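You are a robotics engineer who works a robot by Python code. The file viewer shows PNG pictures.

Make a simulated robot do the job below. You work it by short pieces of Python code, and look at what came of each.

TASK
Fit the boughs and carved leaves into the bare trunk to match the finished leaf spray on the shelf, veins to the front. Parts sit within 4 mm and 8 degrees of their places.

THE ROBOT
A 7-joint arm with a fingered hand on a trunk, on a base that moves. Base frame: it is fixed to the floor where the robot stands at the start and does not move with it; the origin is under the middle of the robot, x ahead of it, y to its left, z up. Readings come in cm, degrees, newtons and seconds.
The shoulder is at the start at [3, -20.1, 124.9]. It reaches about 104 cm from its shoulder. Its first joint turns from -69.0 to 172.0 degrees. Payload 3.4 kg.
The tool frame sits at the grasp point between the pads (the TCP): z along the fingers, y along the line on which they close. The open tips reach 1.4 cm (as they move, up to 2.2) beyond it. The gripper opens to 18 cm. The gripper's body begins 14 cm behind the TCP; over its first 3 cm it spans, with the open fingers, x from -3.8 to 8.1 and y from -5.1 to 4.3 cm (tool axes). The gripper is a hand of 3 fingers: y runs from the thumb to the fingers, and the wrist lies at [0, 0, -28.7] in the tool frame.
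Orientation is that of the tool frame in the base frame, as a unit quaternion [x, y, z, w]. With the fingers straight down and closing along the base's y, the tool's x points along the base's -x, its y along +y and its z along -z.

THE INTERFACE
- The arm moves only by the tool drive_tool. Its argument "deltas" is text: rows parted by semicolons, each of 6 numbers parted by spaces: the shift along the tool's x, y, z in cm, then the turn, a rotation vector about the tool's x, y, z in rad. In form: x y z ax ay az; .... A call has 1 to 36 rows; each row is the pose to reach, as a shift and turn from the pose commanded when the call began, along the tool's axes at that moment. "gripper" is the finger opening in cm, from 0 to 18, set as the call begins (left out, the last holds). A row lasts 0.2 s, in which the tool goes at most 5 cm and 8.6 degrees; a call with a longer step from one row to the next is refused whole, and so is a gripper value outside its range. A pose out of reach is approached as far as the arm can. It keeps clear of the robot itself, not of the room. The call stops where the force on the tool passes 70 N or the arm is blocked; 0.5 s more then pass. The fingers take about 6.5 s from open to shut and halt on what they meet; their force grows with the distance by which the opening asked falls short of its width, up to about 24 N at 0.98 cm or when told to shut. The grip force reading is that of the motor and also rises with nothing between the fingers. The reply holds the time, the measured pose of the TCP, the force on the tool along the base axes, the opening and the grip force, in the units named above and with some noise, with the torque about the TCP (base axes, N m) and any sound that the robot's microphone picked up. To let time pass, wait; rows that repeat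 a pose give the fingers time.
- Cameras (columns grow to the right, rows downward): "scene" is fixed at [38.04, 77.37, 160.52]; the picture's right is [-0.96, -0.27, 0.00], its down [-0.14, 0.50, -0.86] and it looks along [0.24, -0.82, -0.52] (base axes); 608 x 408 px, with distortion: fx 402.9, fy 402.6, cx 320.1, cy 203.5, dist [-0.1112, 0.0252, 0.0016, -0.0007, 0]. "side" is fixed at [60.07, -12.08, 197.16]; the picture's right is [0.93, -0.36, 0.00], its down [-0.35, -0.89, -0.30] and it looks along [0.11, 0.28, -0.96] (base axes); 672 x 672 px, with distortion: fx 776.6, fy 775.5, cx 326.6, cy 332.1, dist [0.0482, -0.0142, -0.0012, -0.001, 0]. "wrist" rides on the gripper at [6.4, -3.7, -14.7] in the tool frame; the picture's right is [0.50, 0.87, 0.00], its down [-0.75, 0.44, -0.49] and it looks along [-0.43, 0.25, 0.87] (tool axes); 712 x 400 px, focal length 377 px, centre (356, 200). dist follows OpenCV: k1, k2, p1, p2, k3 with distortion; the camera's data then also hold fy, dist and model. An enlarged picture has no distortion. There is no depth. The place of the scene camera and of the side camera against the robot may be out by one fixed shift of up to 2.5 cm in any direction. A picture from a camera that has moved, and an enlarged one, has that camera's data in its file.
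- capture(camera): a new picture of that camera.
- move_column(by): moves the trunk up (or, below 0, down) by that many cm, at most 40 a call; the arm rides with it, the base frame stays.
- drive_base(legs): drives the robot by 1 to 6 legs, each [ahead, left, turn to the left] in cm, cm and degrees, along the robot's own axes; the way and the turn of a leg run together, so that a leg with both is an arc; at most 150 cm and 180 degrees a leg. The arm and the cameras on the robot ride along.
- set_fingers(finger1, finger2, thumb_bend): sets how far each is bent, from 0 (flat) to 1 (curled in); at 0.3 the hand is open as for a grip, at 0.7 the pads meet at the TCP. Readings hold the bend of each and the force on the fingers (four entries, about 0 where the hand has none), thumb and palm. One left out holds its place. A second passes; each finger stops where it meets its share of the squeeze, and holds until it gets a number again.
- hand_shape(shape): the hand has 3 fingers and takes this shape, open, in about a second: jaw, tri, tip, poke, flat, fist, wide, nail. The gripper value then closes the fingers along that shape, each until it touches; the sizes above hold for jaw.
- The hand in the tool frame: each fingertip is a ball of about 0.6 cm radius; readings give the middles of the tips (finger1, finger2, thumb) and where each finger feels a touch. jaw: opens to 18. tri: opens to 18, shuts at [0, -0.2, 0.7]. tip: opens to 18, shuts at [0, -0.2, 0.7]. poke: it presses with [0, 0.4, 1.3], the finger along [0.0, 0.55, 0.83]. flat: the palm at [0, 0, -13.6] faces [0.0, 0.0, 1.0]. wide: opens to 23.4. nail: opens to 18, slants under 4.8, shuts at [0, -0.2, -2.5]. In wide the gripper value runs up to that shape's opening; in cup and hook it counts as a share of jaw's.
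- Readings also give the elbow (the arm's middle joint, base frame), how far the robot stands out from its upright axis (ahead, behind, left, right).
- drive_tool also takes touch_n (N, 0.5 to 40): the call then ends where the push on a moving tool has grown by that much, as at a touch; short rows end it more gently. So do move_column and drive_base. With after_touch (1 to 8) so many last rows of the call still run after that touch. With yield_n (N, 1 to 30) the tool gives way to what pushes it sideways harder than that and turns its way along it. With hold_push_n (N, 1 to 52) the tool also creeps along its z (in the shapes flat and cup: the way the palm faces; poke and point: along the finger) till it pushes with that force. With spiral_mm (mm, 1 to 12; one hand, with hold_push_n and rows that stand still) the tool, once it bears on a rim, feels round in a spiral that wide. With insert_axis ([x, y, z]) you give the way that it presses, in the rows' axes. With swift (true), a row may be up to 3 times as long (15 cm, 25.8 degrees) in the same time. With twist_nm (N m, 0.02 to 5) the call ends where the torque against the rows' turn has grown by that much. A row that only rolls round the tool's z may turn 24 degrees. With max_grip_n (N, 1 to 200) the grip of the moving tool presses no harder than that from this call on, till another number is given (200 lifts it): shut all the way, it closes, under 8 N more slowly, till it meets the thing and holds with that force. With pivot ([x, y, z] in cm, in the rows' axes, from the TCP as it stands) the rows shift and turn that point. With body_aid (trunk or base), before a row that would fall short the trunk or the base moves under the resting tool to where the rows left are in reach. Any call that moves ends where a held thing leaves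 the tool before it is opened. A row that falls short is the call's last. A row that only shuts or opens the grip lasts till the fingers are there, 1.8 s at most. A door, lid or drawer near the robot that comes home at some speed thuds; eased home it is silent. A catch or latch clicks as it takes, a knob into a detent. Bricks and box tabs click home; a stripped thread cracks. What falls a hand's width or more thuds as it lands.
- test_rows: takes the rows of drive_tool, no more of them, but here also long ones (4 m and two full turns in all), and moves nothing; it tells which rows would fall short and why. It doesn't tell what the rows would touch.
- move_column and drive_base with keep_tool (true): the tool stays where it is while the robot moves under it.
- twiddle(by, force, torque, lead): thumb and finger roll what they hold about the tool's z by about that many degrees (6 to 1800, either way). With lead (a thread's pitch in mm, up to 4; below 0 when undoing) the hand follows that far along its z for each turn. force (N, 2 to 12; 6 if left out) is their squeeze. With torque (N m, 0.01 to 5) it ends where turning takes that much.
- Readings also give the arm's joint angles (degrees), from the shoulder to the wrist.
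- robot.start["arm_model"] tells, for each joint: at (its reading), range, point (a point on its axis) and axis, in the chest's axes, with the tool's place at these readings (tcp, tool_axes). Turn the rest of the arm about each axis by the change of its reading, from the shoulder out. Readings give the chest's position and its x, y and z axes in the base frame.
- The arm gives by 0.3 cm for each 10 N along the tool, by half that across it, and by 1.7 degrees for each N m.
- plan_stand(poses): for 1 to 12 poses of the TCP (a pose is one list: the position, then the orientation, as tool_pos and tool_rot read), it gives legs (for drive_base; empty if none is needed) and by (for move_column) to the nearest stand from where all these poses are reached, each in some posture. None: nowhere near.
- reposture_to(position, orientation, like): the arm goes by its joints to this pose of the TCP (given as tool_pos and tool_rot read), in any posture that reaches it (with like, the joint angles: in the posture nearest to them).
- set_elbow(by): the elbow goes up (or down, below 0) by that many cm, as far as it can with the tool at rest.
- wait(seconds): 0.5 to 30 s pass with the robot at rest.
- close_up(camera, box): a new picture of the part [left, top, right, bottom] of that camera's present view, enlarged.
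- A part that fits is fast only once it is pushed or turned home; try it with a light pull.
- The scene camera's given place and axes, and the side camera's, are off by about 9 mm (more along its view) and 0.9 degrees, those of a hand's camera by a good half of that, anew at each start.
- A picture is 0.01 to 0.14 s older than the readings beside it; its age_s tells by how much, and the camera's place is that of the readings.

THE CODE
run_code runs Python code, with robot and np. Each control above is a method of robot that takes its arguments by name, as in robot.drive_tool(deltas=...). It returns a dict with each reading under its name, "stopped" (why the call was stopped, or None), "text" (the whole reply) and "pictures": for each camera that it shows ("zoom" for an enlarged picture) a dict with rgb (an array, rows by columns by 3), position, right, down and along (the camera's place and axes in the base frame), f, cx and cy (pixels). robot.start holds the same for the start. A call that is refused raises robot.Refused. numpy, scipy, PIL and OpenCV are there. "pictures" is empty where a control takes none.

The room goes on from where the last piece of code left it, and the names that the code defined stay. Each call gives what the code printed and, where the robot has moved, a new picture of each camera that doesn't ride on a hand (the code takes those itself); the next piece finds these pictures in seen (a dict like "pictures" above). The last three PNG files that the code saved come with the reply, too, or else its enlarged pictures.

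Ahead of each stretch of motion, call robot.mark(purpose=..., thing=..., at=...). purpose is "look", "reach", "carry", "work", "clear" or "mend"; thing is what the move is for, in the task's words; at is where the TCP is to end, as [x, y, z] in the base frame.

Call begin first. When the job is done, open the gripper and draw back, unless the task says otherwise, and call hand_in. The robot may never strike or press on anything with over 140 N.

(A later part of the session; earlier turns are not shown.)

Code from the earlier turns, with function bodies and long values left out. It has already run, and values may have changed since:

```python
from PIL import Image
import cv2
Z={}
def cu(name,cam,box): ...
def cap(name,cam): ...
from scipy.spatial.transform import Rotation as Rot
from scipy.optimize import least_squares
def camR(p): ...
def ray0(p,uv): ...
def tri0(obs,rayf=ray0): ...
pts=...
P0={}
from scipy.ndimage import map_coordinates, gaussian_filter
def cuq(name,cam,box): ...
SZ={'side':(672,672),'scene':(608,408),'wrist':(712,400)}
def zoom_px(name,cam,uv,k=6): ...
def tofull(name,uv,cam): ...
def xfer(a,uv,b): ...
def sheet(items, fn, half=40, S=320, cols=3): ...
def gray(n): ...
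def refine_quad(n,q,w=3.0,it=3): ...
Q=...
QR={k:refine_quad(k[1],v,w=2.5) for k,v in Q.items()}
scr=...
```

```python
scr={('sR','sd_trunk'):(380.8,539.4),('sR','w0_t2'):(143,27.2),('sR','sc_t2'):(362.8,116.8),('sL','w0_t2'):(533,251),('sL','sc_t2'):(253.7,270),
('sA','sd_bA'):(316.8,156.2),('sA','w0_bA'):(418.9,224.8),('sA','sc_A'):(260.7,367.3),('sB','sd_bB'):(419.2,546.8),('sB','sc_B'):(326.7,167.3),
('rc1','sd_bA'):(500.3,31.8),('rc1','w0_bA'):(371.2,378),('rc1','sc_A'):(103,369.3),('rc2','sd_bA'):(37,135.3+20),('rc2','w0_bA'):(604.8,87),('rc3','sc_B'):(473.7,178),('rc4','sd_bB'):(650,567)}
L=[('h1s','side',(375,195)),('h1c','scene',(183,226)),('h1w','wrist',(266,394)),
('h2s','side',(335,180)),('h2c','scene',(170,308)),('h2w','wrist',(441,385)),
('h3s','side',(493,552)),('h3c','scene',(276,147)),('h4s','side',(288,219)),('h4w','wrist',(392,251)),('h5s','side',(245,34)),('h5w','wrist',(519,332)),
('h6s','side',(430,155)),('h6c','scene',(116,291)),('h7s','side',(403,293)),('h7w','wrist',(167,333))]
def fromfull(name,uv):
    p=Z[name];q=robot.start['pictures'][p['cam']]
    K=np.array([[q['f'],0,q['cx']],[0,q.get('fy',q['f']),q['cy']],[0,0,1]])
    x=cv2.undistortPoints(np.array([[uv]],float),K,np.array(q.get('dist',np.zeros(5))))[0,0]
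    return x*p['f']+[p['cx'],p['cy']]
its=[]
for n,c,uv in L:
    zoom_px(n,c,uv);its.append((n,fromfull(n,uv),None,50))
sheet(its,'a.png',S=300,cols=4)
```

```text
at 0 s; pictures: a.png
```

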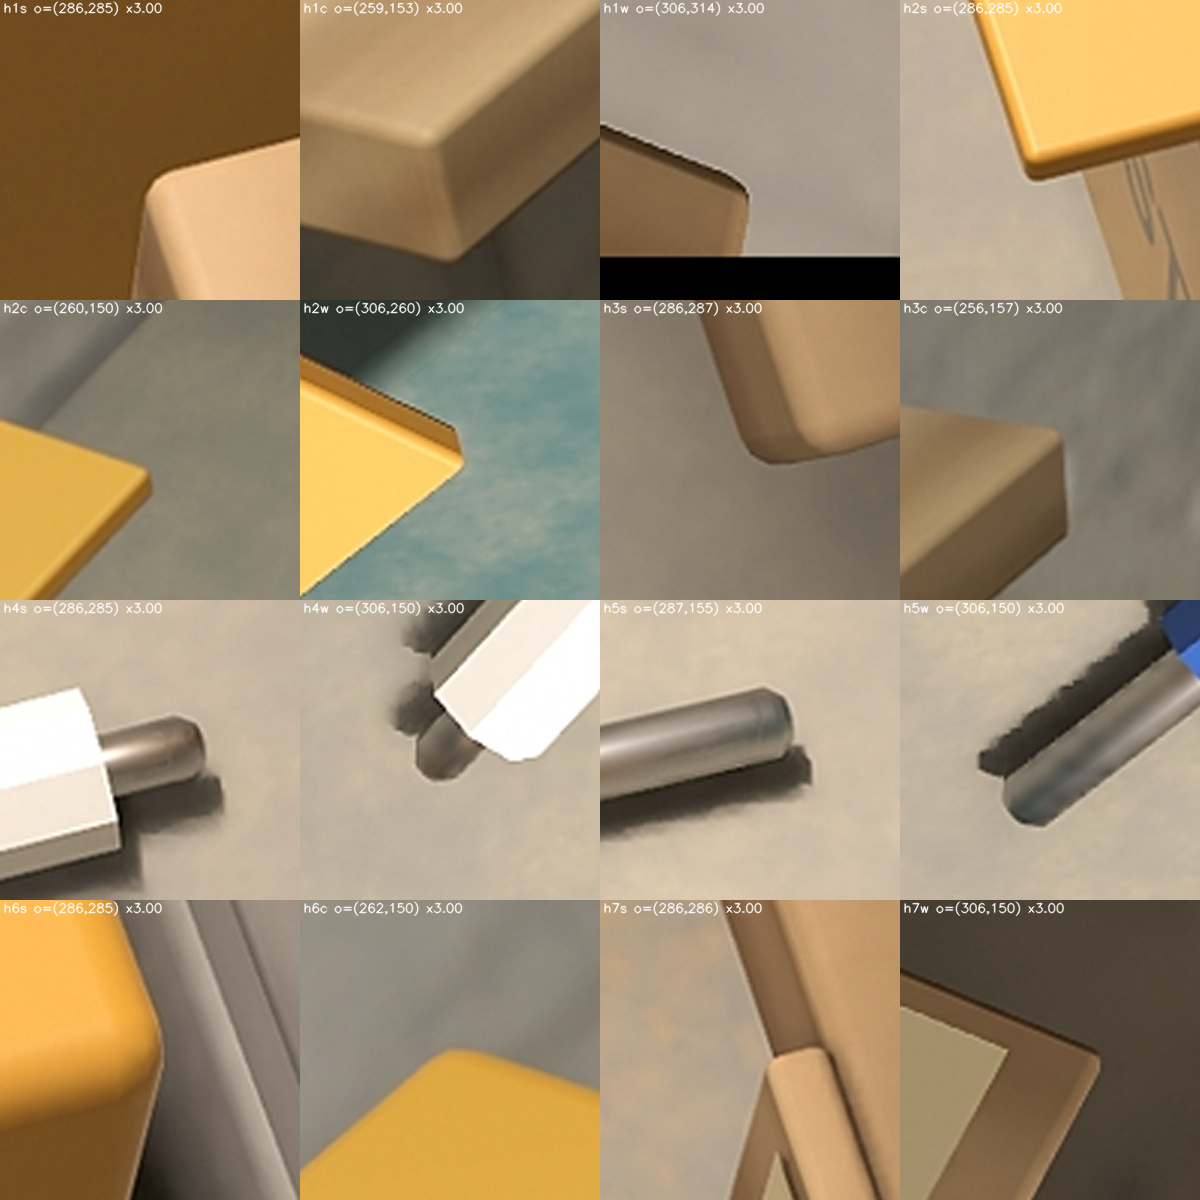

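```python
Z['w0']['cam']='wrist'
RW=np.array([[-0.4984,0.867,0.002],[0.7552,0.433,0.4921],[0.4258,0.2469,-0.8705]]).T
OBS=[]  # (point name, image name, uv, sigma px)
for (s,n),q in QR.items():
    for i in range(4): OBS.append((f'{s}_{i}',n,q[i],0.5))
for (s,n),uv in scr.items(): OBS.append((s,n,np.array(uv,float),0.6 if s[0]=='s' else 1.0))
for s,n,uv,sg in [('h1','h1s',(339.3,347.7),3),('h1','h1c',(303,200.7),3),('h2','h2s',(330.7,341.7),3),('h2','h2c',(308.7,209.3),3),('h3','h3s',(356.7,335.3),3),('h3','h3c',(307.7,202),3),
 ('h4','h4s',(345.3,333.3),1.5),('h4','h4w',(353.7,200.7),1.5),('h5','h5s',(341,195.7),1.5),('h5','h5w',(351,214.3),1.5),('h7','h7s',(345,370.3),1.5),('h7','h7w',(342,200.3),1)]:
    OBS.append((s,n,np.array(uv,float),sg))
CC={'side':np.zeros(6),'scene':np.zeros(6),'wrist':np.zeros(6)}
def campose(p,cc=None):
    cc=CC if cc is None else cc
    c=cc[p['cam']]
    if 'R0' not in p: p['R0']=camR(p)
    R=p['R0'];o=np.array(p['position'],float)+R@c[:3];R2=R@Rot.from_rotvec(c[3:]).as_matrix()
    if p.get('view') in cc:
        e=cc[p['view']];o=o+e[:3];R2=Rot.from_rotvec(e[3:]).as_matrix()@R2
    return o,R2
def proj(n,X,cc=None):
    p=Z[n];o,R=campose(p,cc);x=(np.asarray(X,float)-o)@R
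    return x[...,:2]/x[...,2:]*p['f']+[p['cx']-0.5,p['cy']-0.5]
def ray(p,uv,cc=None):
    if isinstance(p,str): p=Z[p]
    o,R=campose(p,cc);d=R@np.array([(uv[0]+.5-p['cx'])/p['f'],(uv[1]+.5-p['cy'])/p['f'],1]);return o,d/np.linalg.norm(d)
def tri(obs): return tri0(obs,ray)
def BA0():
    names=sorted({o[0] for o in OBS});names=[s for s in names if len({Z[o[1]]['cam'] for o in OBS if o[0]==s})>1]
    X0=np.array([tri([(o[1],o[2]) for o in OBS if o[0]==s])[0] for s in names]);idx={s:i for i,s in enumerate(names)}
    ob=[o for o in OBS if o[0] in idx];ims=sorted({o[1] for o in ob})
    G={n:(np.array([idx[o[0]] for o in ob if o[1]==n]),np.array([o[2] for o in ob if o[1]==n]),np.array([o[3] for o in ob if o[1]==n])) for n in ims}
    def un(x): return {'side':x[0:6],'scene':x[6:12],'wrist':x[12:18]},x[18:21],x[21:].reshape(-1,3)
    def res(x):
        cc,sh,X=un(x);r=[]
        for n,(I,UV,S) in G.items(): r.append(((proj(n,X[I],cc)-UV)/S[:,None]).ravel())
        for c,n in (('side','sd_trunk'),('scene','sc_A')):
            r.append((cc[c][:3]-Z[n]['R0'].T@sh)/[.5,.5,.8]);r.append(cc[c][3:]/0.01)
        r.append(cc['wrist'][:3]/[.28,.28,.45]);r.append(cc['wrist'][3:]/0.0055);r.append(sh/1.3)
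        r.append([(X[idx['sA'],2]-X[idx['sB'],2])/.02,(X[idx['sL'],2]-X[idx['sR'],2])/.02,(X[idx['rc1'],2]-X[idx['rc2'],2])/.03])
        return np.concatenate(r)
    s=least_squares(res,np.r_[CC['side'],CC['scene'],CC['wrist'],np.zeros(3),X0.ravel()],loss='soft_l1',f_scale=2,x_scale='jac')
    cc,sh,X=un(s.x);CC.update(cc);print('cost',s.cost,len(s.fun),'shift',sh)
    for c in cc: print(c,cc[c][:3],np.degrees(cc[c][3:]))
    for n,(I,UV,S) in G.items(): print(n,np.abs(proj(n,X[I])-UV).max().round(1),end='; ')
    return dict(zip(names,X))
PT=BA0();print()
for s in ['T0','TL','TR','A1','A2','B1']:
    c=np.array([PT[f'{s}_{i}'] for i in range(4)]);ex=(c[1]+c[2]-c[0]-c[3])/2;ey=(c[0]+c[1]-c[2]-c[3])/2;n=np.cross(ex,ey);n/=np.linalg.norm(n)
    print(s,c.mean(0),'ex',ex,np.linalg.norm(ex).round(3),'ey',ey,np.linalg.norm(ey).round(3),'tilt',np.degrees(np.arctan2(n[1],n[2])).round(1))
for s in PT:
    if '_' not in s: print(s,PT[s])
```

```text
cost 83.38105519975434 214 shift [ 0.24   0.943 -0.624]
side [-0.217 -0.726  0.976] [ 0.749  0.469 -0.113]
scene [-0.641  1.042 -0.456] [-0.148 -0.211  0.175]
wrist [-0.03  -0.012 -0.102] [0.216 0.324 0.106]
h1c 1.2; h1s 0.5; h2c 0.8; h2s 0.4; h3c 2.1; h3s 0.5; h4s 0.3; h4w 0.3; h5s 0.0; h5w 0.1; h7s 59.6; h7w 1.1; sc_A 0.4; sc_B 0.2; sc_t1 0.3; sc_t2 0.4; sd_bA 0.4; sd_bB 0.1; sd_trunk 0.2; w0_bA 0.6; w0_bB 0.1; w0_t1 0.1; w0_t2 0.3; 
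T0 [ 72.397   5.832 107.833] ex [ 0.735 -0.067  0.005] 0.738 ey [0.092 1.04  0.057] 1.045 tilt -3.1
TL [72.896 10.647 95.194] ex [ 1.011 -0.094  0.016] 1.015 ey [ 0.086  0.947 -1.051] 1.418 tilt 47.8
TR [ 72.082   1.932 100.069] ex [ 1.017 -0.092  0.008] 1.021 ey [0.088 0.986 1.024] 1.424 tilt -45.8
A1 [60.993 25.248 95.173] ex [ 0.733 -0.066 -0.003] 0.736 ey [ 0.087  0.958 -0.381] 1.035 tilt 21.5
A2 [60.555 20.409 95.022] ex [ 0.733 -0.067  0.004] 0.736 ey [0.081 0.933 0.464] 1.045 tilt -26.2
B1 [58.169 -5.712 98.384] ex [ 0.737 -0.067  0.003] 0.74 ey [ 0.094  1.034 -0.123] 1.045 tilt 6.7
h1 [ 81.176  25.597 117.136]
h2 [ 80.259  35.492 104.729]
h3 [ 77.476 -14.567 117.178]
h4 [75.468 41.555 85.576]
h5 [80.697 76.784 85.54 ]
h7 [ 79.914  13.151 113.259]
rc1 [63.7   30.332 88.29 ]
rc2 [51.741 31.396 88.286]
sA [58.3   28.805 88.409]
sB [ 54.544 -12.577  88.41 ]
sL [73.007 11.386 88.075]
sR [72.049  0.892 88.075]
at 0 s; pictures: none, as the robot has not moved
```

```python
OBS=[o for o in OBS if o[0]!='h7']
PT=BA0();print()
def sock(s):
    c=np.array([PT[f'{s}_{i}'] for i in range(4)]);ex=(c[1]+c[2]-c[0]-c[3])/2;ey=(c[0]+c[1]-c[2]-c[3])/2;n=np.cross(ex,ey);n/=np.linalg.norm(n)
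    print(s,c.mean(0),'ex',ex,np.linalg.norm(ex).round(3),'ey',ey,np.linalg.norm(ey).round(3),'tilt',np.degrees(np.arctan2(np.hypot(n[0],n[1])*np.sign(n[1]),n[2])).round(1))
for s in ['T0','TL','TR','A1','A2','B1']: sock(s)
for s in PT:
    if '_' not in s: print(s,PT[s])
zoom_px('sc_ma','scene',(165,122));zoom_px('sc_mb','scene',(210,95));zoom_px('sc_mc','scene',(200,158));zoom_px('sc_md','scene',(200,48))
Image.fromarray(np.vstack([np.hstack([Z['sc_ma']['rgb'],Z['sc_mb']['rgb']]),np.hstack([Z['sc_mc']['rgb'],Z['sc_md']['rgb']])])).save('a.png')
zoom_px('sd_l1','side',(205,458));zoom_px('w0_l1','wrist',(272,33));zoom_px('w0_l2','wrist',(370,105))
Image.fromarray(Z['sd_l1']['rgb']).save('b.png')
Image.fromarray(np.vstack([Z['w0_l1']['rgb'],Z['w0_l2']['rgb']])).save('c.png')
```

```text
cost 6.577015004343952 210 shift [ 0.223  0.971 -0.591]
side [-0.25  -0.763  0.926] [ 0.719  0.495 -0.124]
scene [-0.634  1.034 -0.484] [-0.155 -0.214  0.168]
wrist [-0.031 -0.013 -0.099] [0.235 0.313 0.104]
h1c 1.2; h1s 0.5; h2c 0.8; h2s 0.4; h3c 2.0; h3s 0.5; h4s 0.3; h4w 0.3; h5s 0.0; h5w 0.1; sc_A 0.4; sc_B 0.2; sc_t1 0.2; sc_t2 0.4; sd_bA 0.4; sd_bB 0.1; sd_trunk 0.2; w0_bA 0.5; w0_bB 0.1; w0_t1 0.1; w0_t2 0.3; 
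T0 [ 72.404   5.817 107.815] ex [ 0.736 -0.067  0.004] 0.739 ey [0.092 1.04  0.057] 1.046 tilt -3.1
TL [72.907 10.628 95.161] ex [ 1.012 -0.094  0.016] 1.016 ey [ 0.087  0.947 -1.053] 1.419 tilt 47.9
TR [ 72.092   1.91  100.043] ex [ 1.018 -0.092  0.007] 1.022 ey [0.088 0.987 1.025] 1.426 tilt -46.0
A1 [60.995 25.236 95.142] ex [ 0.734 -0.066 -0.003] 0.737 ey [ 0.087  0.958 -0.381] 1.035 tilt 21.6
A2 [60.557 20.394 94.991] ex [ 0.734 -0.067  0.004] 0.737 ey [0.081 0.934 0.465] 1.046 tilt -26.4
B1 [58.171 -5.74  98.358] ex [ 0.737 -0.067  0.003] 0.74 ey [ 0.094  1.035 -0.123] 1.046 tilt 6.8
h1 [ 81.184  25.599 117.129]
h2 [ 80.269  35.492 104.708]
h3 [ 77.491 -14.591 117.165]
h4 [75.482 41.552 85.523]
h5 [80.71  76.791 85.483]
rc1 [63.705 30.32  88.248]
rc2 [51.739 31.384 88.244]
sA [58.301 28.792 88.368]
sB [ 54.544 -12.619  88.369]
sL [73.019 11.364 88.033]
sR [72.063  0.863 88.032]
at 0 s; pictures: a.png, b.png, c.png
```

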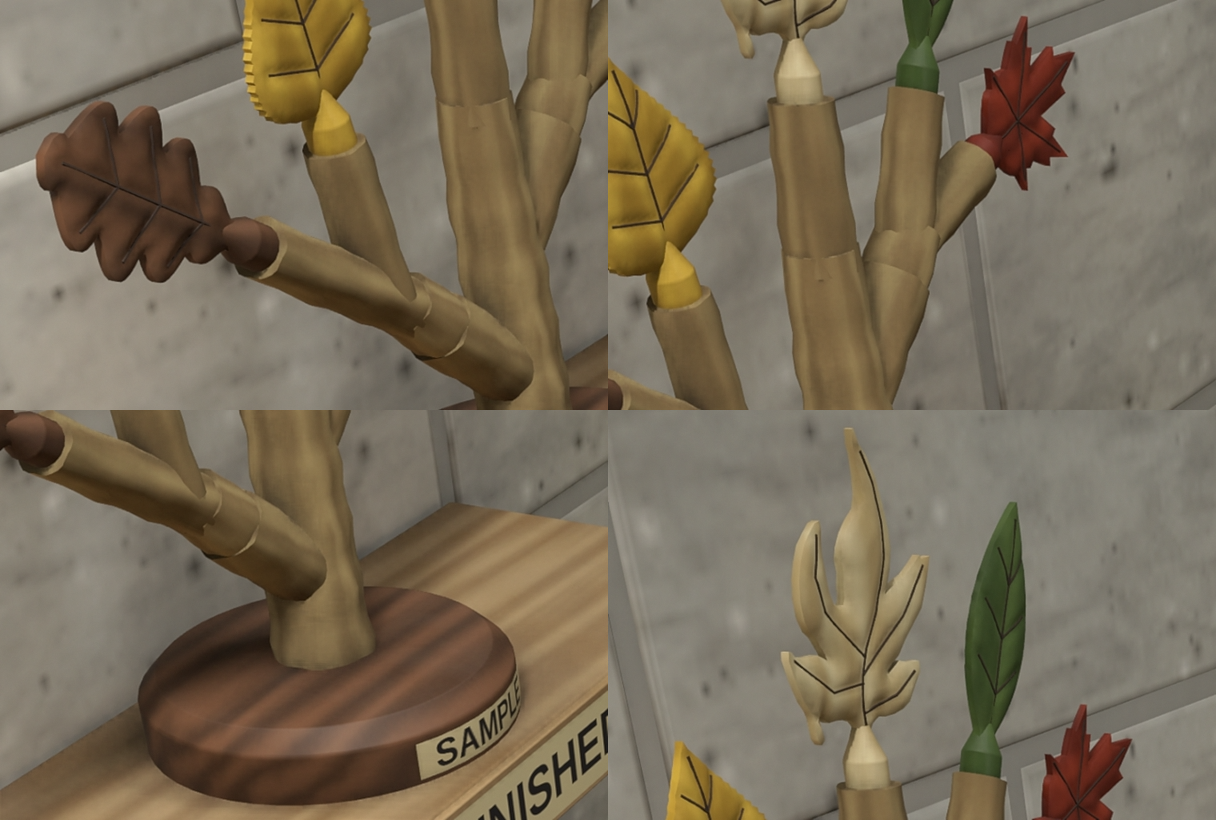

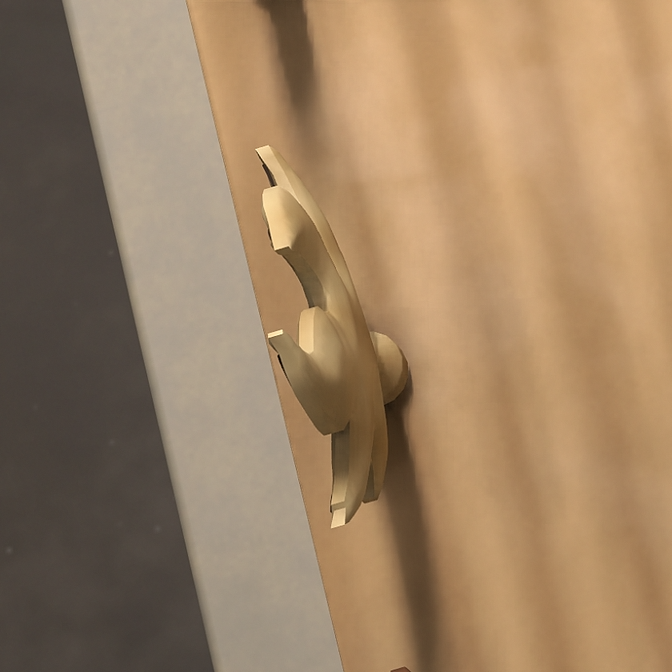

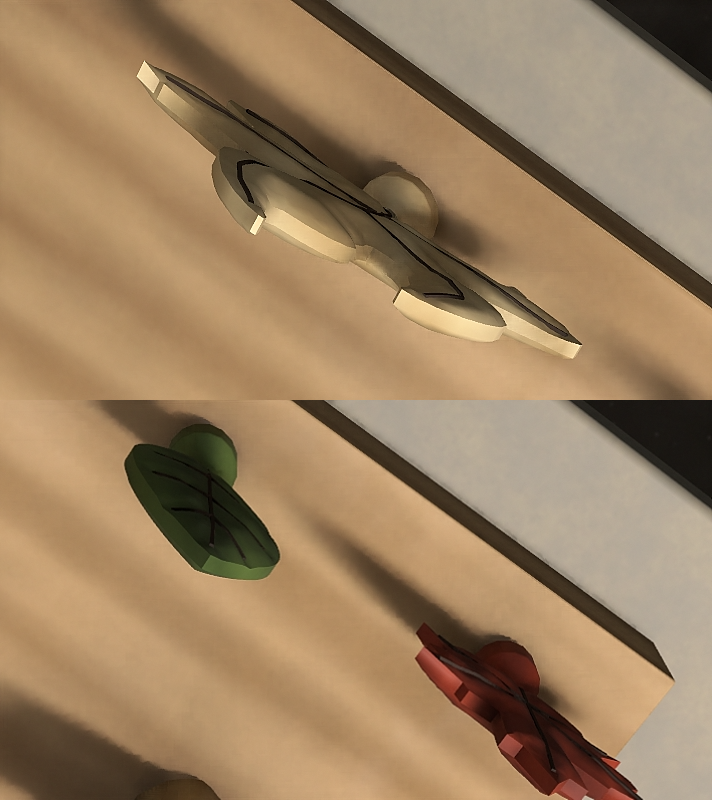

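```python
M={'T0':[('sc_mb',(194,100)),('sd_m3',(488,187))],'green':[('sc_mb',(309,90)),('sd_m2',(452,272))],'red':[('sc_mb',(367,158)),('sd_m2',(467,478))],
'yellow':[('sc_ma',(335,145)),('sd_m1',(334,228))],'oak':[('sc_ma',(258,249)),('sd_m1',(236,97))],'TL':[('sc_ma',(443,328)),('sd_m3',(184,245))],'TR':[('sc_mb',(292,281)),('sd_m2',(272,207))]}
yaw=np.radians(-5.2);F=Rot.from_euler('z',yaw).as_matrix()
MP={}
for k,o in M.items():
    X,e=tri(o);MP[k]=X;print(k,X,e,'rel T0',F.T@(X-MP['T0']))
SC={s:np.mean([PT[f'{s}_{i}'] for i in range(4)],0) for s in ['T0','TL','TR','A1','A2','B1']}
for s in SC: print(s,F.T@SC[s],F.T@(SC[s]-SC['T0']))
def onplane(n,uv,P,N):
    o,d=ray(n,uv);return o+d*((np.asarray(P)-o)@N)/(d@N)
q=np.array([onplane('sd_bB',u,[0,0,97.0],np.array([0,0,1.])) for u in QR[('B2','sd_bB')]]);print(q@F)
def Rx(a): return Rot.from_euler('x',-a,degrees=True).as_matrix()  # tilt a>0: z leans to +y
for k,j,a in (('oak','TL',47.9),('yellow','TL',47.9),('green','TR',-46),('red','TR',-46)):
    print(k,Rx(a).T@F.T@(MP[k]-(MP['T0']+SC[j]-SC['T0'])))
ez=np.array([0,0,1.])
for k,o in {'A':[('sc_A',(248,231)),('w0_bA',(220,203))],'B':[('sc_B',(227,233)),('w0_bB',(545,85))],'green':[('sc_A',(479,196)),('w0_l2',(205,55)),('sd_bA',(233,585))],'red':[('sc_A',(397,378)),('w0_l2',(508,265)),('sd_bA',(156,260))],'oak':[('sc_B',(353,341)),('sd_bB',(131,143))],'yellow':[('sc_B',(408,218)),('sd_bB',(221,512))],'white':[('w0_l1',(403,205)),('sd_l1',(377,372))]}.items():
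    print(k,[ (F.T@onplane(n,u,[0,0,88.25],ez)).round(2) for n,u in o])
def rect(n,P,yr,zr,s=30):
    Y,Zz=np.meshgrid(np.arange(yr[1],yr[0],-1/s),np.arange(zr[1],zr[0],-1/s))
    X=np.asarray(P)+Y[...,None]*F[:,1]+Zz[...,None]*ez
    uv=proj(n,X).astype(np.float32)
    return cv2.remap(Z[n]['rgb'],uv[...,0],uv[...,1],cv2.INTER_CUBIC)
a=rect('sc_model',MP['T0'],(-22,24),(-22,14),18);b=rect('sd_model',MP['T0'],(-22,24),(-22,14),18)
Image.fromarray(np.hstack([a,b])).save('a.png')
```

```text
T0 [ 87.375   5.602 140.146] [0.02, 0.02] rel T0 [0. 0. 0.]
green [ 87.048  -1.692 138.855] [0.02, 0.02] rel T0 [ 0.335 -7.294 -1.292]
red [ 86.913  -5.001 135.436] [0.05, 0.05] rel T0 [  0.5   -10.602  -4.711]
yellow [ 87.776  14.031 135.492] [0.0, 0.0] rel T0 [-0.365  8.43  -4.655]
oak [ 88.117  18.604 133.348] [0.0, 0.0] rel T0 [-0.44  13.016 -6.798]
TL [ 87.621  10.335 127.328] [0.1, 0.1] rel T0 [ -0.184   4.736 -12.818]
TR [ 87.01    1.889 132.463] [0.14, 0.14] rel T0 [-0.027 -3.731 -7.684]
T0 [ 71.579  12.355 107.815] [0. 0. 0.]
TL [71.644 17.192 95.161] [  0.064   4.836 -12.654]
TR [ 71.622   8.436 100.043] [ 0.043 -3.919 -7.773]
A1 [58.457 30.66  95.142] [-13.122  18.305 -12.674]
A2 [58.46  25.798 94.991] [-13.12   13.443 -12.824]
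B1 [58.452 -0.445 98.358] [-13.127 -12.8    -9.457]
[[58.105 -4.673 97.   ]
 [58.842 -4.67  97.   ]
 [58.856 -5.491 97.   ]
 [58.121 -5.493 97.   ]]
oak [-0.504  1.139  9.995]
yellow [-0.43  -3.526  8.03 ]
green [0.292 2.318 6.93 ]
red [ 0.457 -2.44   6.934]
A [array([58.38, 28.64, 88.25]), array([58.5 , 28.42, 88.25])]
B [array([58.39, -1.37, 88.25]), array([58.67, -1.64, 88.25])]
green [array([50.81, 23.97, 88.25]), array([50.76, 23.82, 88.25]), array([50.92, 23.8 , 88.25])]
red [array([50.81, 32.55, 88.25]), array([50.64, 32.43, 88.25]), array([50.96, 32.43, 88.25])]
oak [array([50.8 ,  3.66, 88.25]), array([51.  ,  3.56, 88.25])]
yellow [array([50.82, -5.44, 88.25]), array([51.02, -5.52, 88.25])]
white [array([50.75, 13.66, 88.25]), array([50.98, 13.64, 88.25])]
at 0 s; pictures: a.png
```

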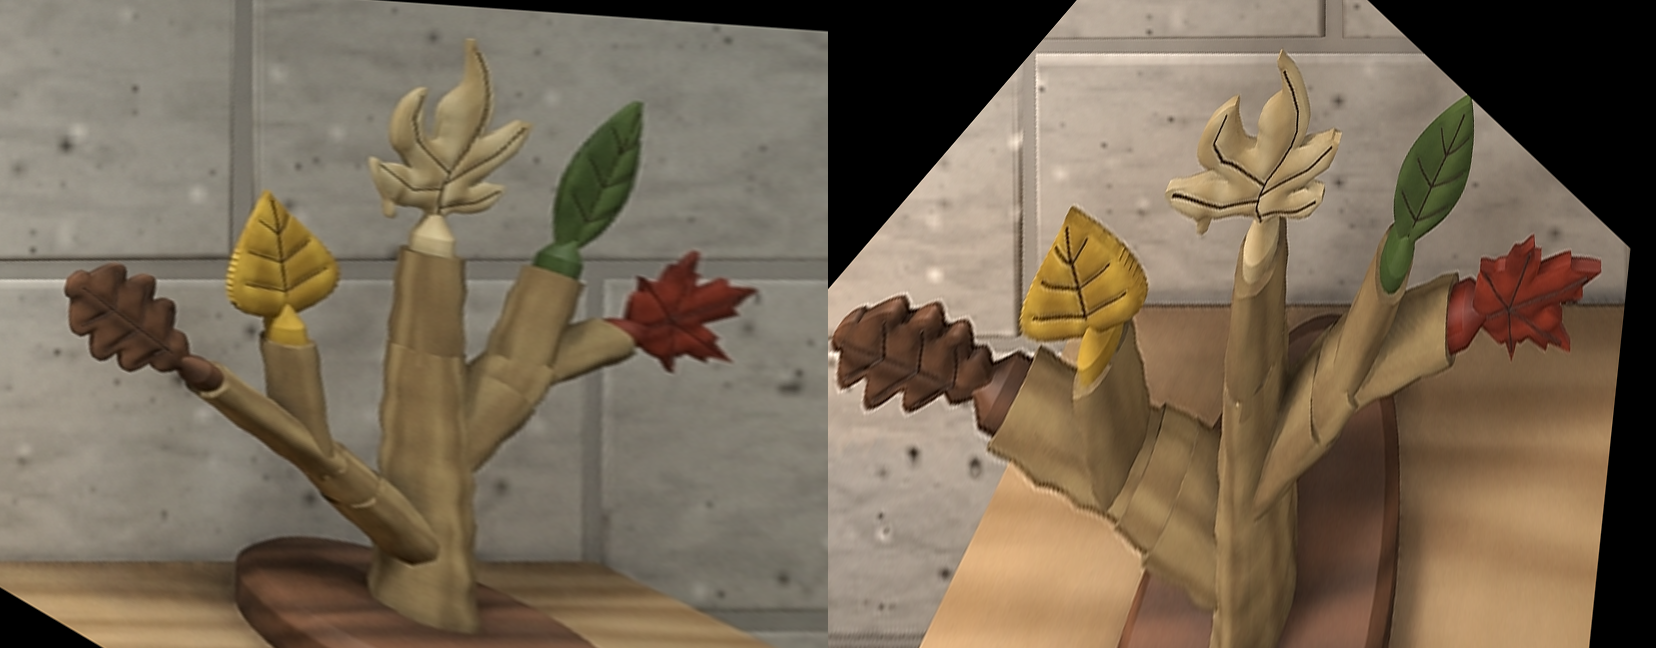

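```python
zoom_px('sd_mg','side',(630,345));zoom_px('sd_mr','side',(620,425));zoom_px('sc_mr','scene',(222,70));zoom_px('sc_g','scene',(325,335))
Image.fromarray(np.hstack([Z['sd_mg']['rgb'],Z['sd_mr']['rgb']])).save('a.png')
up=lambda n,k=2: cv2.resize(Z[n]['rgb'],None,fx=k,fy=k,interpolation=cv2.INTER_CUBIC)
Image.fromarray(up('sc_mr')).save('b.png');Image.fromarray(up('sc_g')).save('c.png')
```

```text
at 0 s; pictures: a.png, b.png, c.png
```

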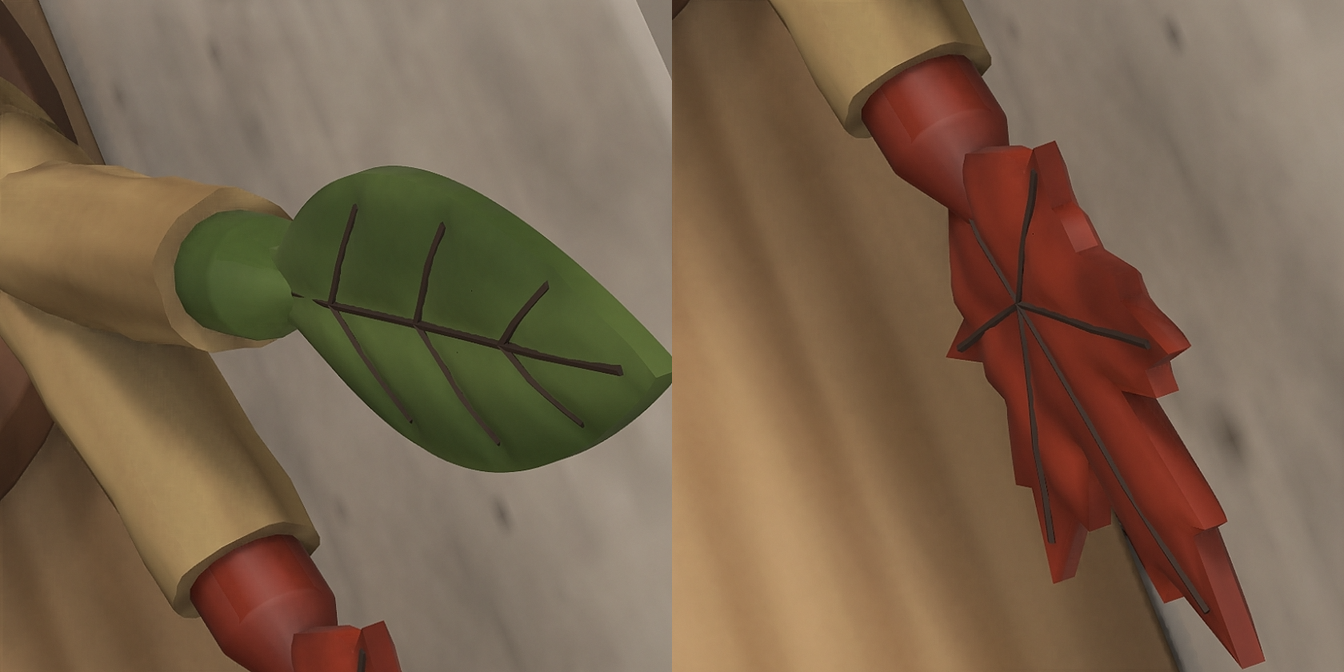

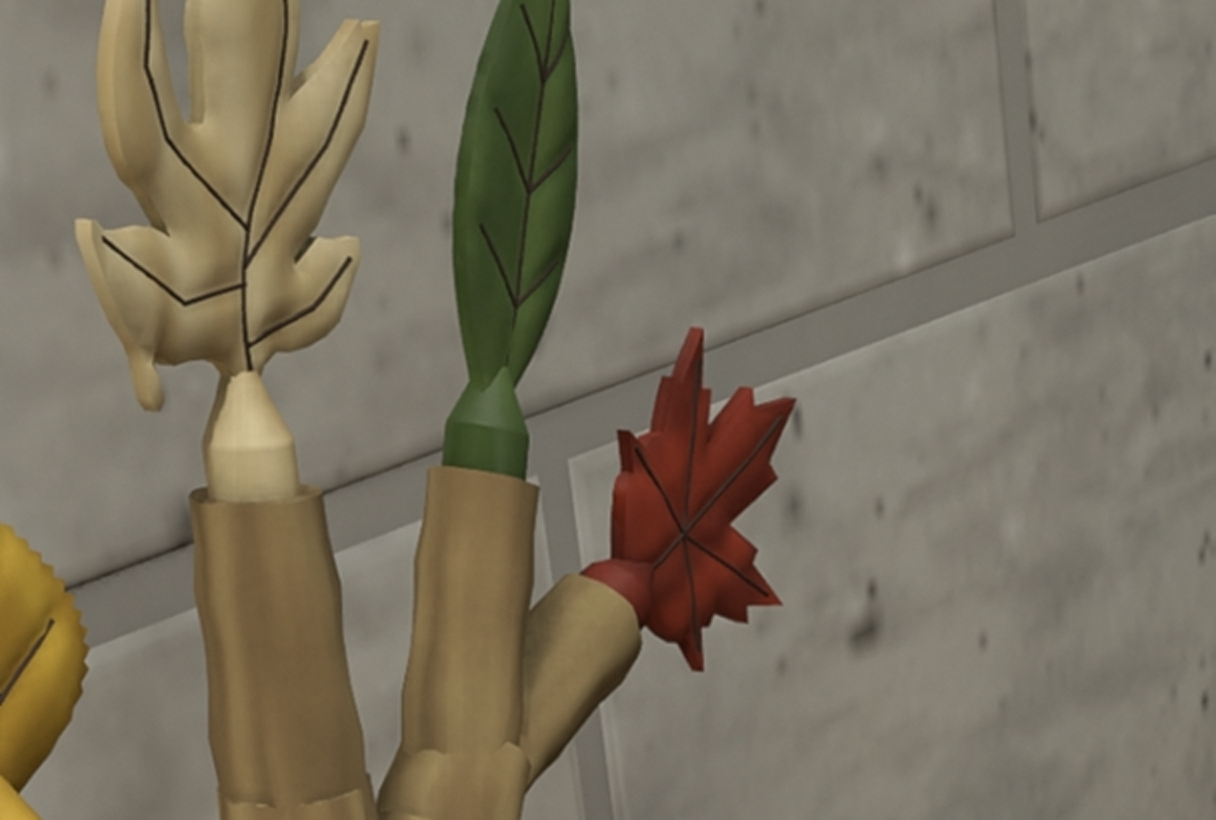

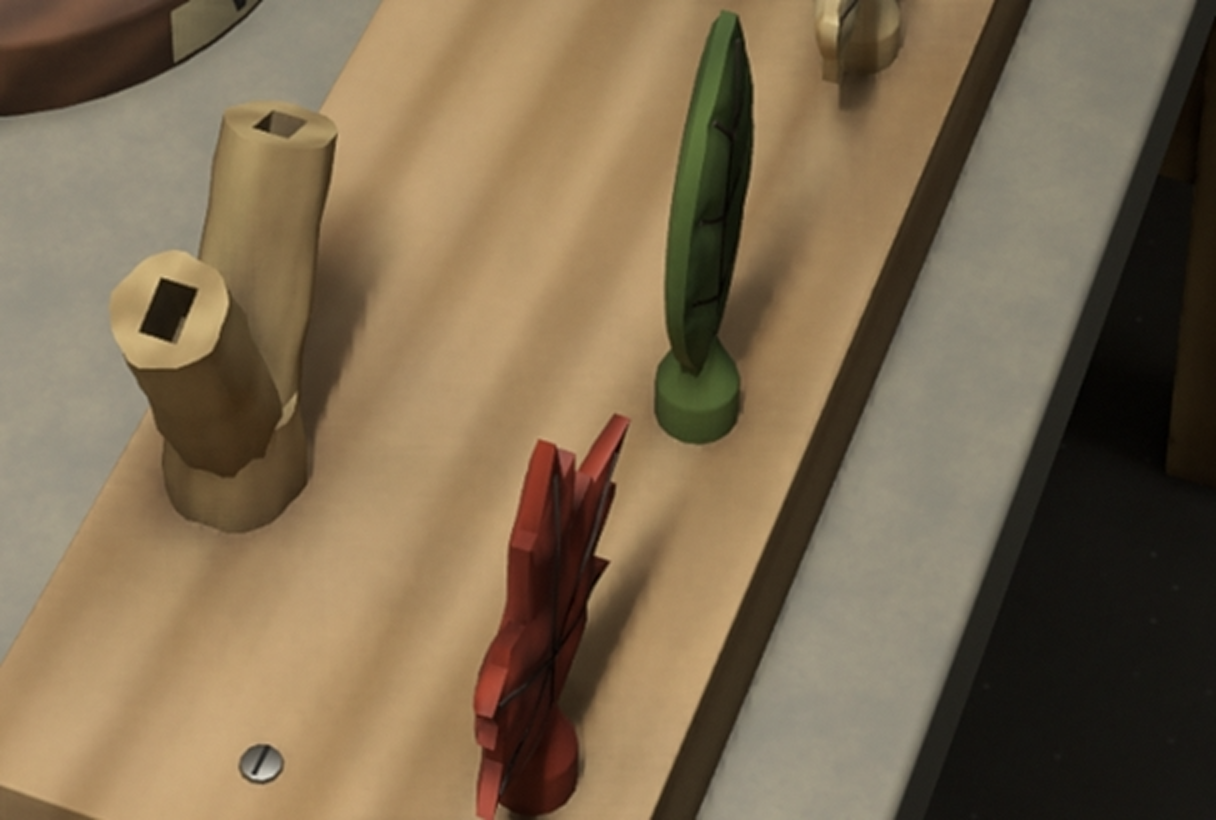

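```python
T={'gt':[('sd_mg',(655,378)),('sc_md',(408,92))],'g3':[('sd_mg',(503,345)),('sc_mr',(271.5,40))],'g1':[('sd_mg',(333,305)),('sc_mr',(258,152.5))],
'rt':[('sd_mr',(574,667)),('sc_mr',(398,199))],'rc':[('sd_mr',(346,304)),('sc_mr',(342.5,267.5))]}
for k,o in T.items():
    X,e=tri(o);MP[k]=X;d=F.T@(X-MP['green' if k[0]=='g' else 'red']);print(k,e,d,np.degrees(np.arctan2(d[1],d[2])),np.linalg.norm(d),'in TR frame',Rx(-46).T@F.T@(X-(MP['T0']+SC['TR']-SC['T0'])))
for a,b in (('gt','g1'),('g3','g1'),('rt','rc')):
    d=F.T@(MP[a]-MP[b]);print(a,b,np.degrees(np.arctan2(d[1],d[2])))
for k,o in {'gt':[('w0_l2',(212,155)),('sc_g',(369,6.5))],'rt':[('sc_g',(278.5,222)),('w0_bA',(517,166))],'rc':[('sc_g',(276.5,327.5)),('w0_l2',(520,297))],'wt':[('w0_l1',(262,216)),('sd_l1',(268,335)),('sc_B',(317,259))],'ot':[('sc_B',(378,156)),('sd_bB',(62,128))],'yt':[('sc_B',(424,72)),('sd_bB',(172,531))]}.items():
    X,e=tri(o);print(k,F.T@X,e)
am=robot.start['arm_model']
AP=np.array(am['point']);AA=np.array(am['axis']);AA/=np.linalg.norm(AA,axis=1)[:,None];Q0=np.array(am['at']);RG=np.array(am['range'])
TCP0=np.array(am['tcp']);TR0=Rot.from_matrix(np.array(am['tool_axes']).T).as_matrix()
def rod(a,t):
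    K=np.array([[0,-a[2],a[1]],[a[2],0,-a[0]],[-a[1],a[0],0]]);return np.eye(3)+np.sin(t)*K+(1-np.cos(t))*K@K
def fk(q):
    R=np.eye(3);t=np.zeros(3);ps=[]
    for i in range(7):
        ps.append(R@AP[i]+t);Ri=rod(AA[i],np.radians(q[i]-Q0[i]));t=R@(AP[i]-Ri@AP[i])+t;R=R@Ri
    return R@TCP0+t,R@TR0,np.array(ps)
print(fk(np.zeros(7)))
for uv in [(135,515),(140,545),(172,650)]:
    zoom_px('tmp','side',uv);print(onplane('tmp',fromfull('tmp',uv),[0,0,8],ez))
for uv in [(67,2),(219,670)]:
    zoom_px('tmp','side',uv);X=onplane('tmp',fromfull('tmp',uv),[0,0,85.2],ez);print(X,F.T@X)
```

```text
gt [0.01, 0.01] [-0.383 -4.316  9.657] -24.084123972231392 10.58435959193154 in TR frame [-0.091  6.266 16.743]
g3 [0.01, 0.01] [-0.395 -3.041  6.801] -24.09323214689873 7.460687464168589 in TR frame [-0.103  5.098 13.842]
g1 [0.01, 0.01] [-0.28  -1.33   2.939] -24.34270155143709 3.2377120120905696 in TR frame [0.012 3.508 9.928]
rt [0.02, 0.02] [ 0.04  -8.321  2.456] -73.55285461302036 8.675781833412174 in TR frame [ 0.496 -6.453 14.626]
rc [0.02, 0.02] [-0.197 -3.126  0.742] -76.64185345493962 3.2191517003317496 in TR frame [ 0.26  -4.077  9.699]
gt g1 -23.97067377068076
g3 g1 -23.902756151885654
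rt rc -71.73894796730353
gt [50.221 23.841 98.935] [0.01, 0.01]
rt [50.339 32.483 97.115] [0.01, 0.01]
rc [50.51  32.264 91.416] [0.02, 0.02]
wt [ 50.086  12.87  100.308] [0.04, 0.03, 0.02]
ot [50.395  3.422 98.387] [0.12, 0.12]
yt [50.621 -5.609 96.597] [0.01, 0.01]
(array([   1.91 ,  -26.731, -102.65 ]), array([[ 0.   ,  1.   ,  0.003],
       [ 1.   , -0.   , -0.001],
       [-0.001,  0.003, -1.   ]]), array([[  1.59 , -12.48 ,   0.06 ],
       [  1.592, -19.97 ,   0.067],
       [  1.629, -19.983, -11.483],
       [  4.918, -20.013, -38.402],
       [  1.742, -20.027, -49.78 ],
       [  1.817, -26.688, -73.928],
       [  1.83 , -26.704, -79.423]]))
[25.352 19.011  8.   ]
[24.475 12.056  8.   ]
[ 24.603 -12.182   8.   ]
[54.259 93.395 85.2  ] [45.572 97.928 85.2  ]
[ 44.156 -16.277  85.2  ] [ 45.449 -12.208  85.2  ]
at 0 s; pictures: 055_zoom.png, 056_zoom.png, 057_zoom.png
```

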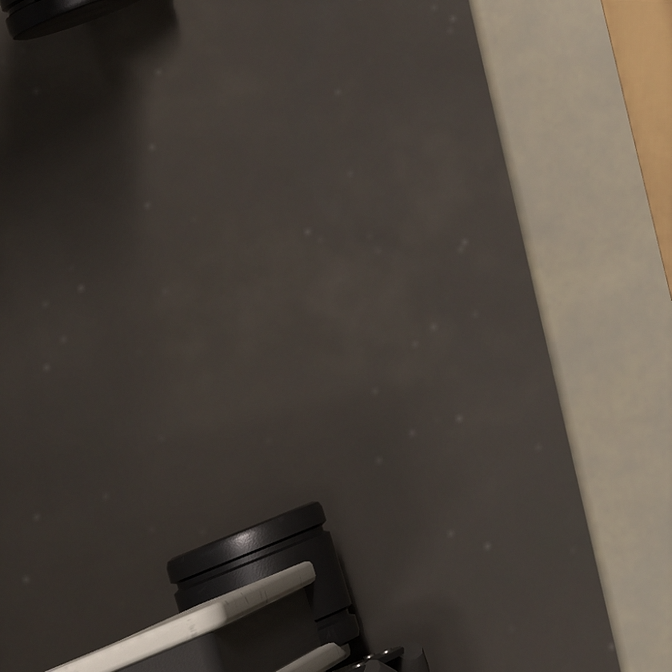

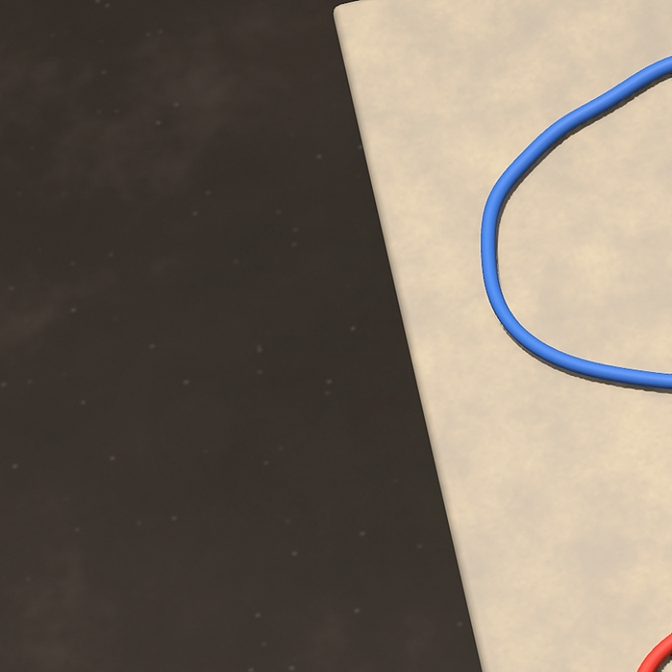

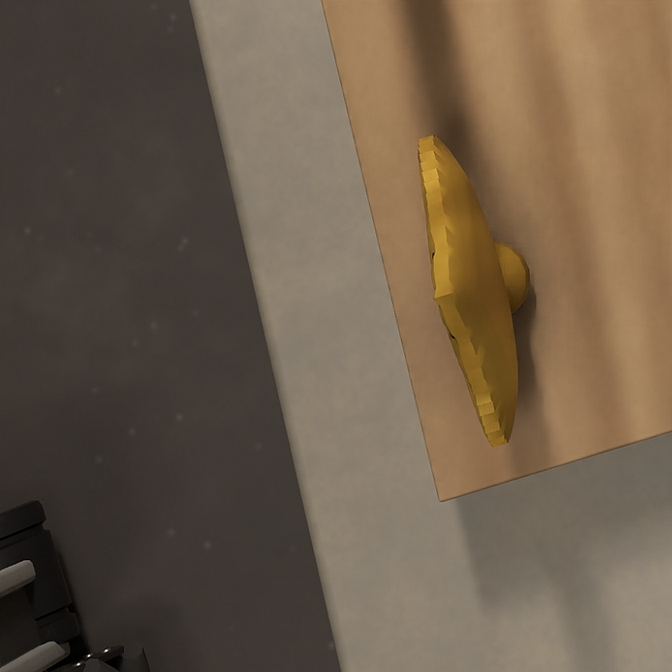

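```python
R00=np.array([[0,1,0],[1,0,0],[0,0,-1.]]).T
def RT(a): return F@Rx(a)@R00
def ax(a): return Rx(a)@ez
SF={s:F.T@SC[s] for s in SC}
base={'A':np.array([58.46,28.4,88.25]),'B':np.array([58.46,-1.5,88.25]),'red':np.array([50.85,32.45,88.25]),'green':np.array([50.85,23.85,88.25]),'white':np.array([50.85,13.65,88.25]),'oak':np.array([50.85,3.55,88.25]),'yellow':np.array([50.85,-5.55,88.25])}
goal={'B':(SF['TL'],47.9),'A':(SF['TR'],-46),'white':(SF['T0'],-3.1)}
goal['oak']=(SF['TL']+Rx(47.9)@(SF['B1']-base['B']),54.7);goal['yellow']=(SF['TL']+Rx(47.9)@[0,-3.53,8.05],11)
goal['green']=(SF['TR']+Rx(-46)@(SF['A1']-base['A']),-24.4);goal['red']=(SF['TR']+Rx(-46)@(SF['A2']-base['A']),-72.4)
grip={'B':(SF['B1']-base['B']-1.2*ax(6.8),6.8),'A':(SF['A1']-base['A']-1.2*ax(21.6),21.6)}
for k in ['red','green','white','oak','yellow']: grip[k]=(np.array([0,0,4.7]),0)
def keyposes():
    K=[]
    for k in goal:
        g,a=grip[k];K.append((k+'_pick',F@(base[k]+g),RT(a)));p,b=goal[k];K.append((k+'_pre',F@(p+Rx(b)@(g+[0,0,4])),RT(a+b)))
    return K
K=keyposes()
for n,p,R in K: print(n,p.round(1),(p-28.7*R[:,2]).round(1))
r=robot.plan_stand(poses=[list(p)+list(Rot.from_matrix(R).as_quat()) for n,p,R in K if n not in('white_pick','oak_pick')]);print(r)
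def ik_margin(p,R,ch,Rc,q0):
    pc=Rc.T@(p-ch);Rcc=Rc.T@R;mid=RG.mean(1);hw=(RG[:,1]-RG[:,0])/2
    def f(q):
        t,Rr,_=fk(q);m=hw-np.abs(q-mid)
        return np.r_[(t-pc),30*Rot.from_matrix(Rr.T@Rcc).as_rotvec(),0.5*np.exp(-m/15)]
    s=least_squares(f,np.clip(q0,RG[:,0]+1,RG[:,1]-1),bounds=(RG[:,0],RG[:,1]),max_nfev=40)
    return s.x,np.linalg.norm(s.fun[:6]),(hw-np.abs(s.x-mid)).min()
Rc0=np.array(robot.start['chest axes']).T;ch0=np.array(robot.start['chest position'])
import time;t0=time.time()
for b in [(12,25,0,0),(14,30,0,0),(14,30,0,10),(10,25,20,5)]:
    Rz=Rot.from_euler('z',b[2],degrees=True).as_matrix();out=[]
    for n,p,R in K:
        q,e,m=ik_margin(p,R,Rz@ch0+[b[0],b[1],b[3]],Rz@Rc0,np.array([80,30,-60,70,100,-90,-80.]));out.append(f'{n}:{m:.0f}'+('!%.1f'%e if e>.3 else ''))
    print(b,out,time.time()-t0)
```

```text
B_pick [58.2 -5.9 97.2] [ 58.5  -2.5 125.7]
B_pre [ 73.8  20.8 103.1] [ 75.9  44.1 119.7]
A_pick [61.  24.8 94. ] [ 61.9  35.3 120.7]
A_pre [ 71.6  -3.8 108.1] [ 70.5 -15.6 134.3]
white_pick [51.9  9.  93. ] [ 51.9   9.  121.7]
white_pre [ 72.4   5.3 116.5] [ 72.2   3.8 145.2]
oak_pick [51.  -1.1 93. ] [ 51.   -1.1 121.7]
oak_pre [ 74.3  25.9 106.2] [ 76.4  49.2 122.8]
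yellow_pick [ 50.1 -10.1  93. ] [ 50.1 -10.1 121.7]
yellow_pre [ 73.4  15.9 111.7] [ 73.9  21.3 139.9]
green_pick [52.8 19.1 93. ] [ 52.8  19.1 121.7]
green_pre [ 71.5  -5.  114.4] [ 70.4 -16.8 140.5]
red_pick [53.6 27.7 93. ] [ 53.6  27.7 121.7]
red_pre [ 70.7 -13.  105.5] [ 68.3 -40.2 114.2]
{'stopped': None, 'text': 'legs: [[22.5, 22.5, 0.0], [0.0, 0.0, 15.0]]\nby: 0.0', 'legs': [[22.5, 22.5, 0.0], [0.0, 0.0, 15.0]], 'by': 0.0, 'pictures': {}}
(12, 25, 0, 0) ['B_pick:15', 'B_pre:2', 'A_pick:29', 'A_pre:33', 'white_pick:3', 'white_pre:27', 'oak_pick:2', 'oak_pre:0!2.3', 'yellow_pick:5', 'yellow_pre:26', 'green_pick:9', 'green_pre:28', 'red_pick:17', 'red_pre:16'] 0.6389541625976562
(14, 30, 0, 0) ['B_pick:14', 'B_pre:7', 'A_pick:30', 'A_pre:30', 'white_pick:0!0.4', 'white_pre:25', 'oak_pick:0', 'oak_pre:2', 'yellow_pick:6', 'yellow_pre:26', 'green_pick:3', 'green_pre:26', 'red_pick:9', 'red_pre:9'] 1.2555468082427979
(14, 30, 0, 10) ['B_pick:16', 'B_pre:8', 'A_pick:29', 'A_pre:36', 'white_pick:4', 'white_pre:31', 'oak_pick:5', 'oak_pre:4', 'yellow_pick:10', 'yellow_pre:30', 'green_pick:7', 'green_pre:31', 'red_pick:13', 'red_pre:7'] 1.8800125122070312
(10, 25, 20, 5) ['B_pick:8', 'B_pre:7', 'A_pick:28', 'A_pre:31', 'white_pick:0!1.4', 'white_pre:21', 'oak_pick:0!1.6', 'oak_pre:3', 'yellow_pick:1', 'yellow_pre:23', 'green_pick:1', 'green_pre:22', 'red_pick:9', 'red_pre:16'] 2.49118709564209
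at 0 s; pictures: scene, side
```

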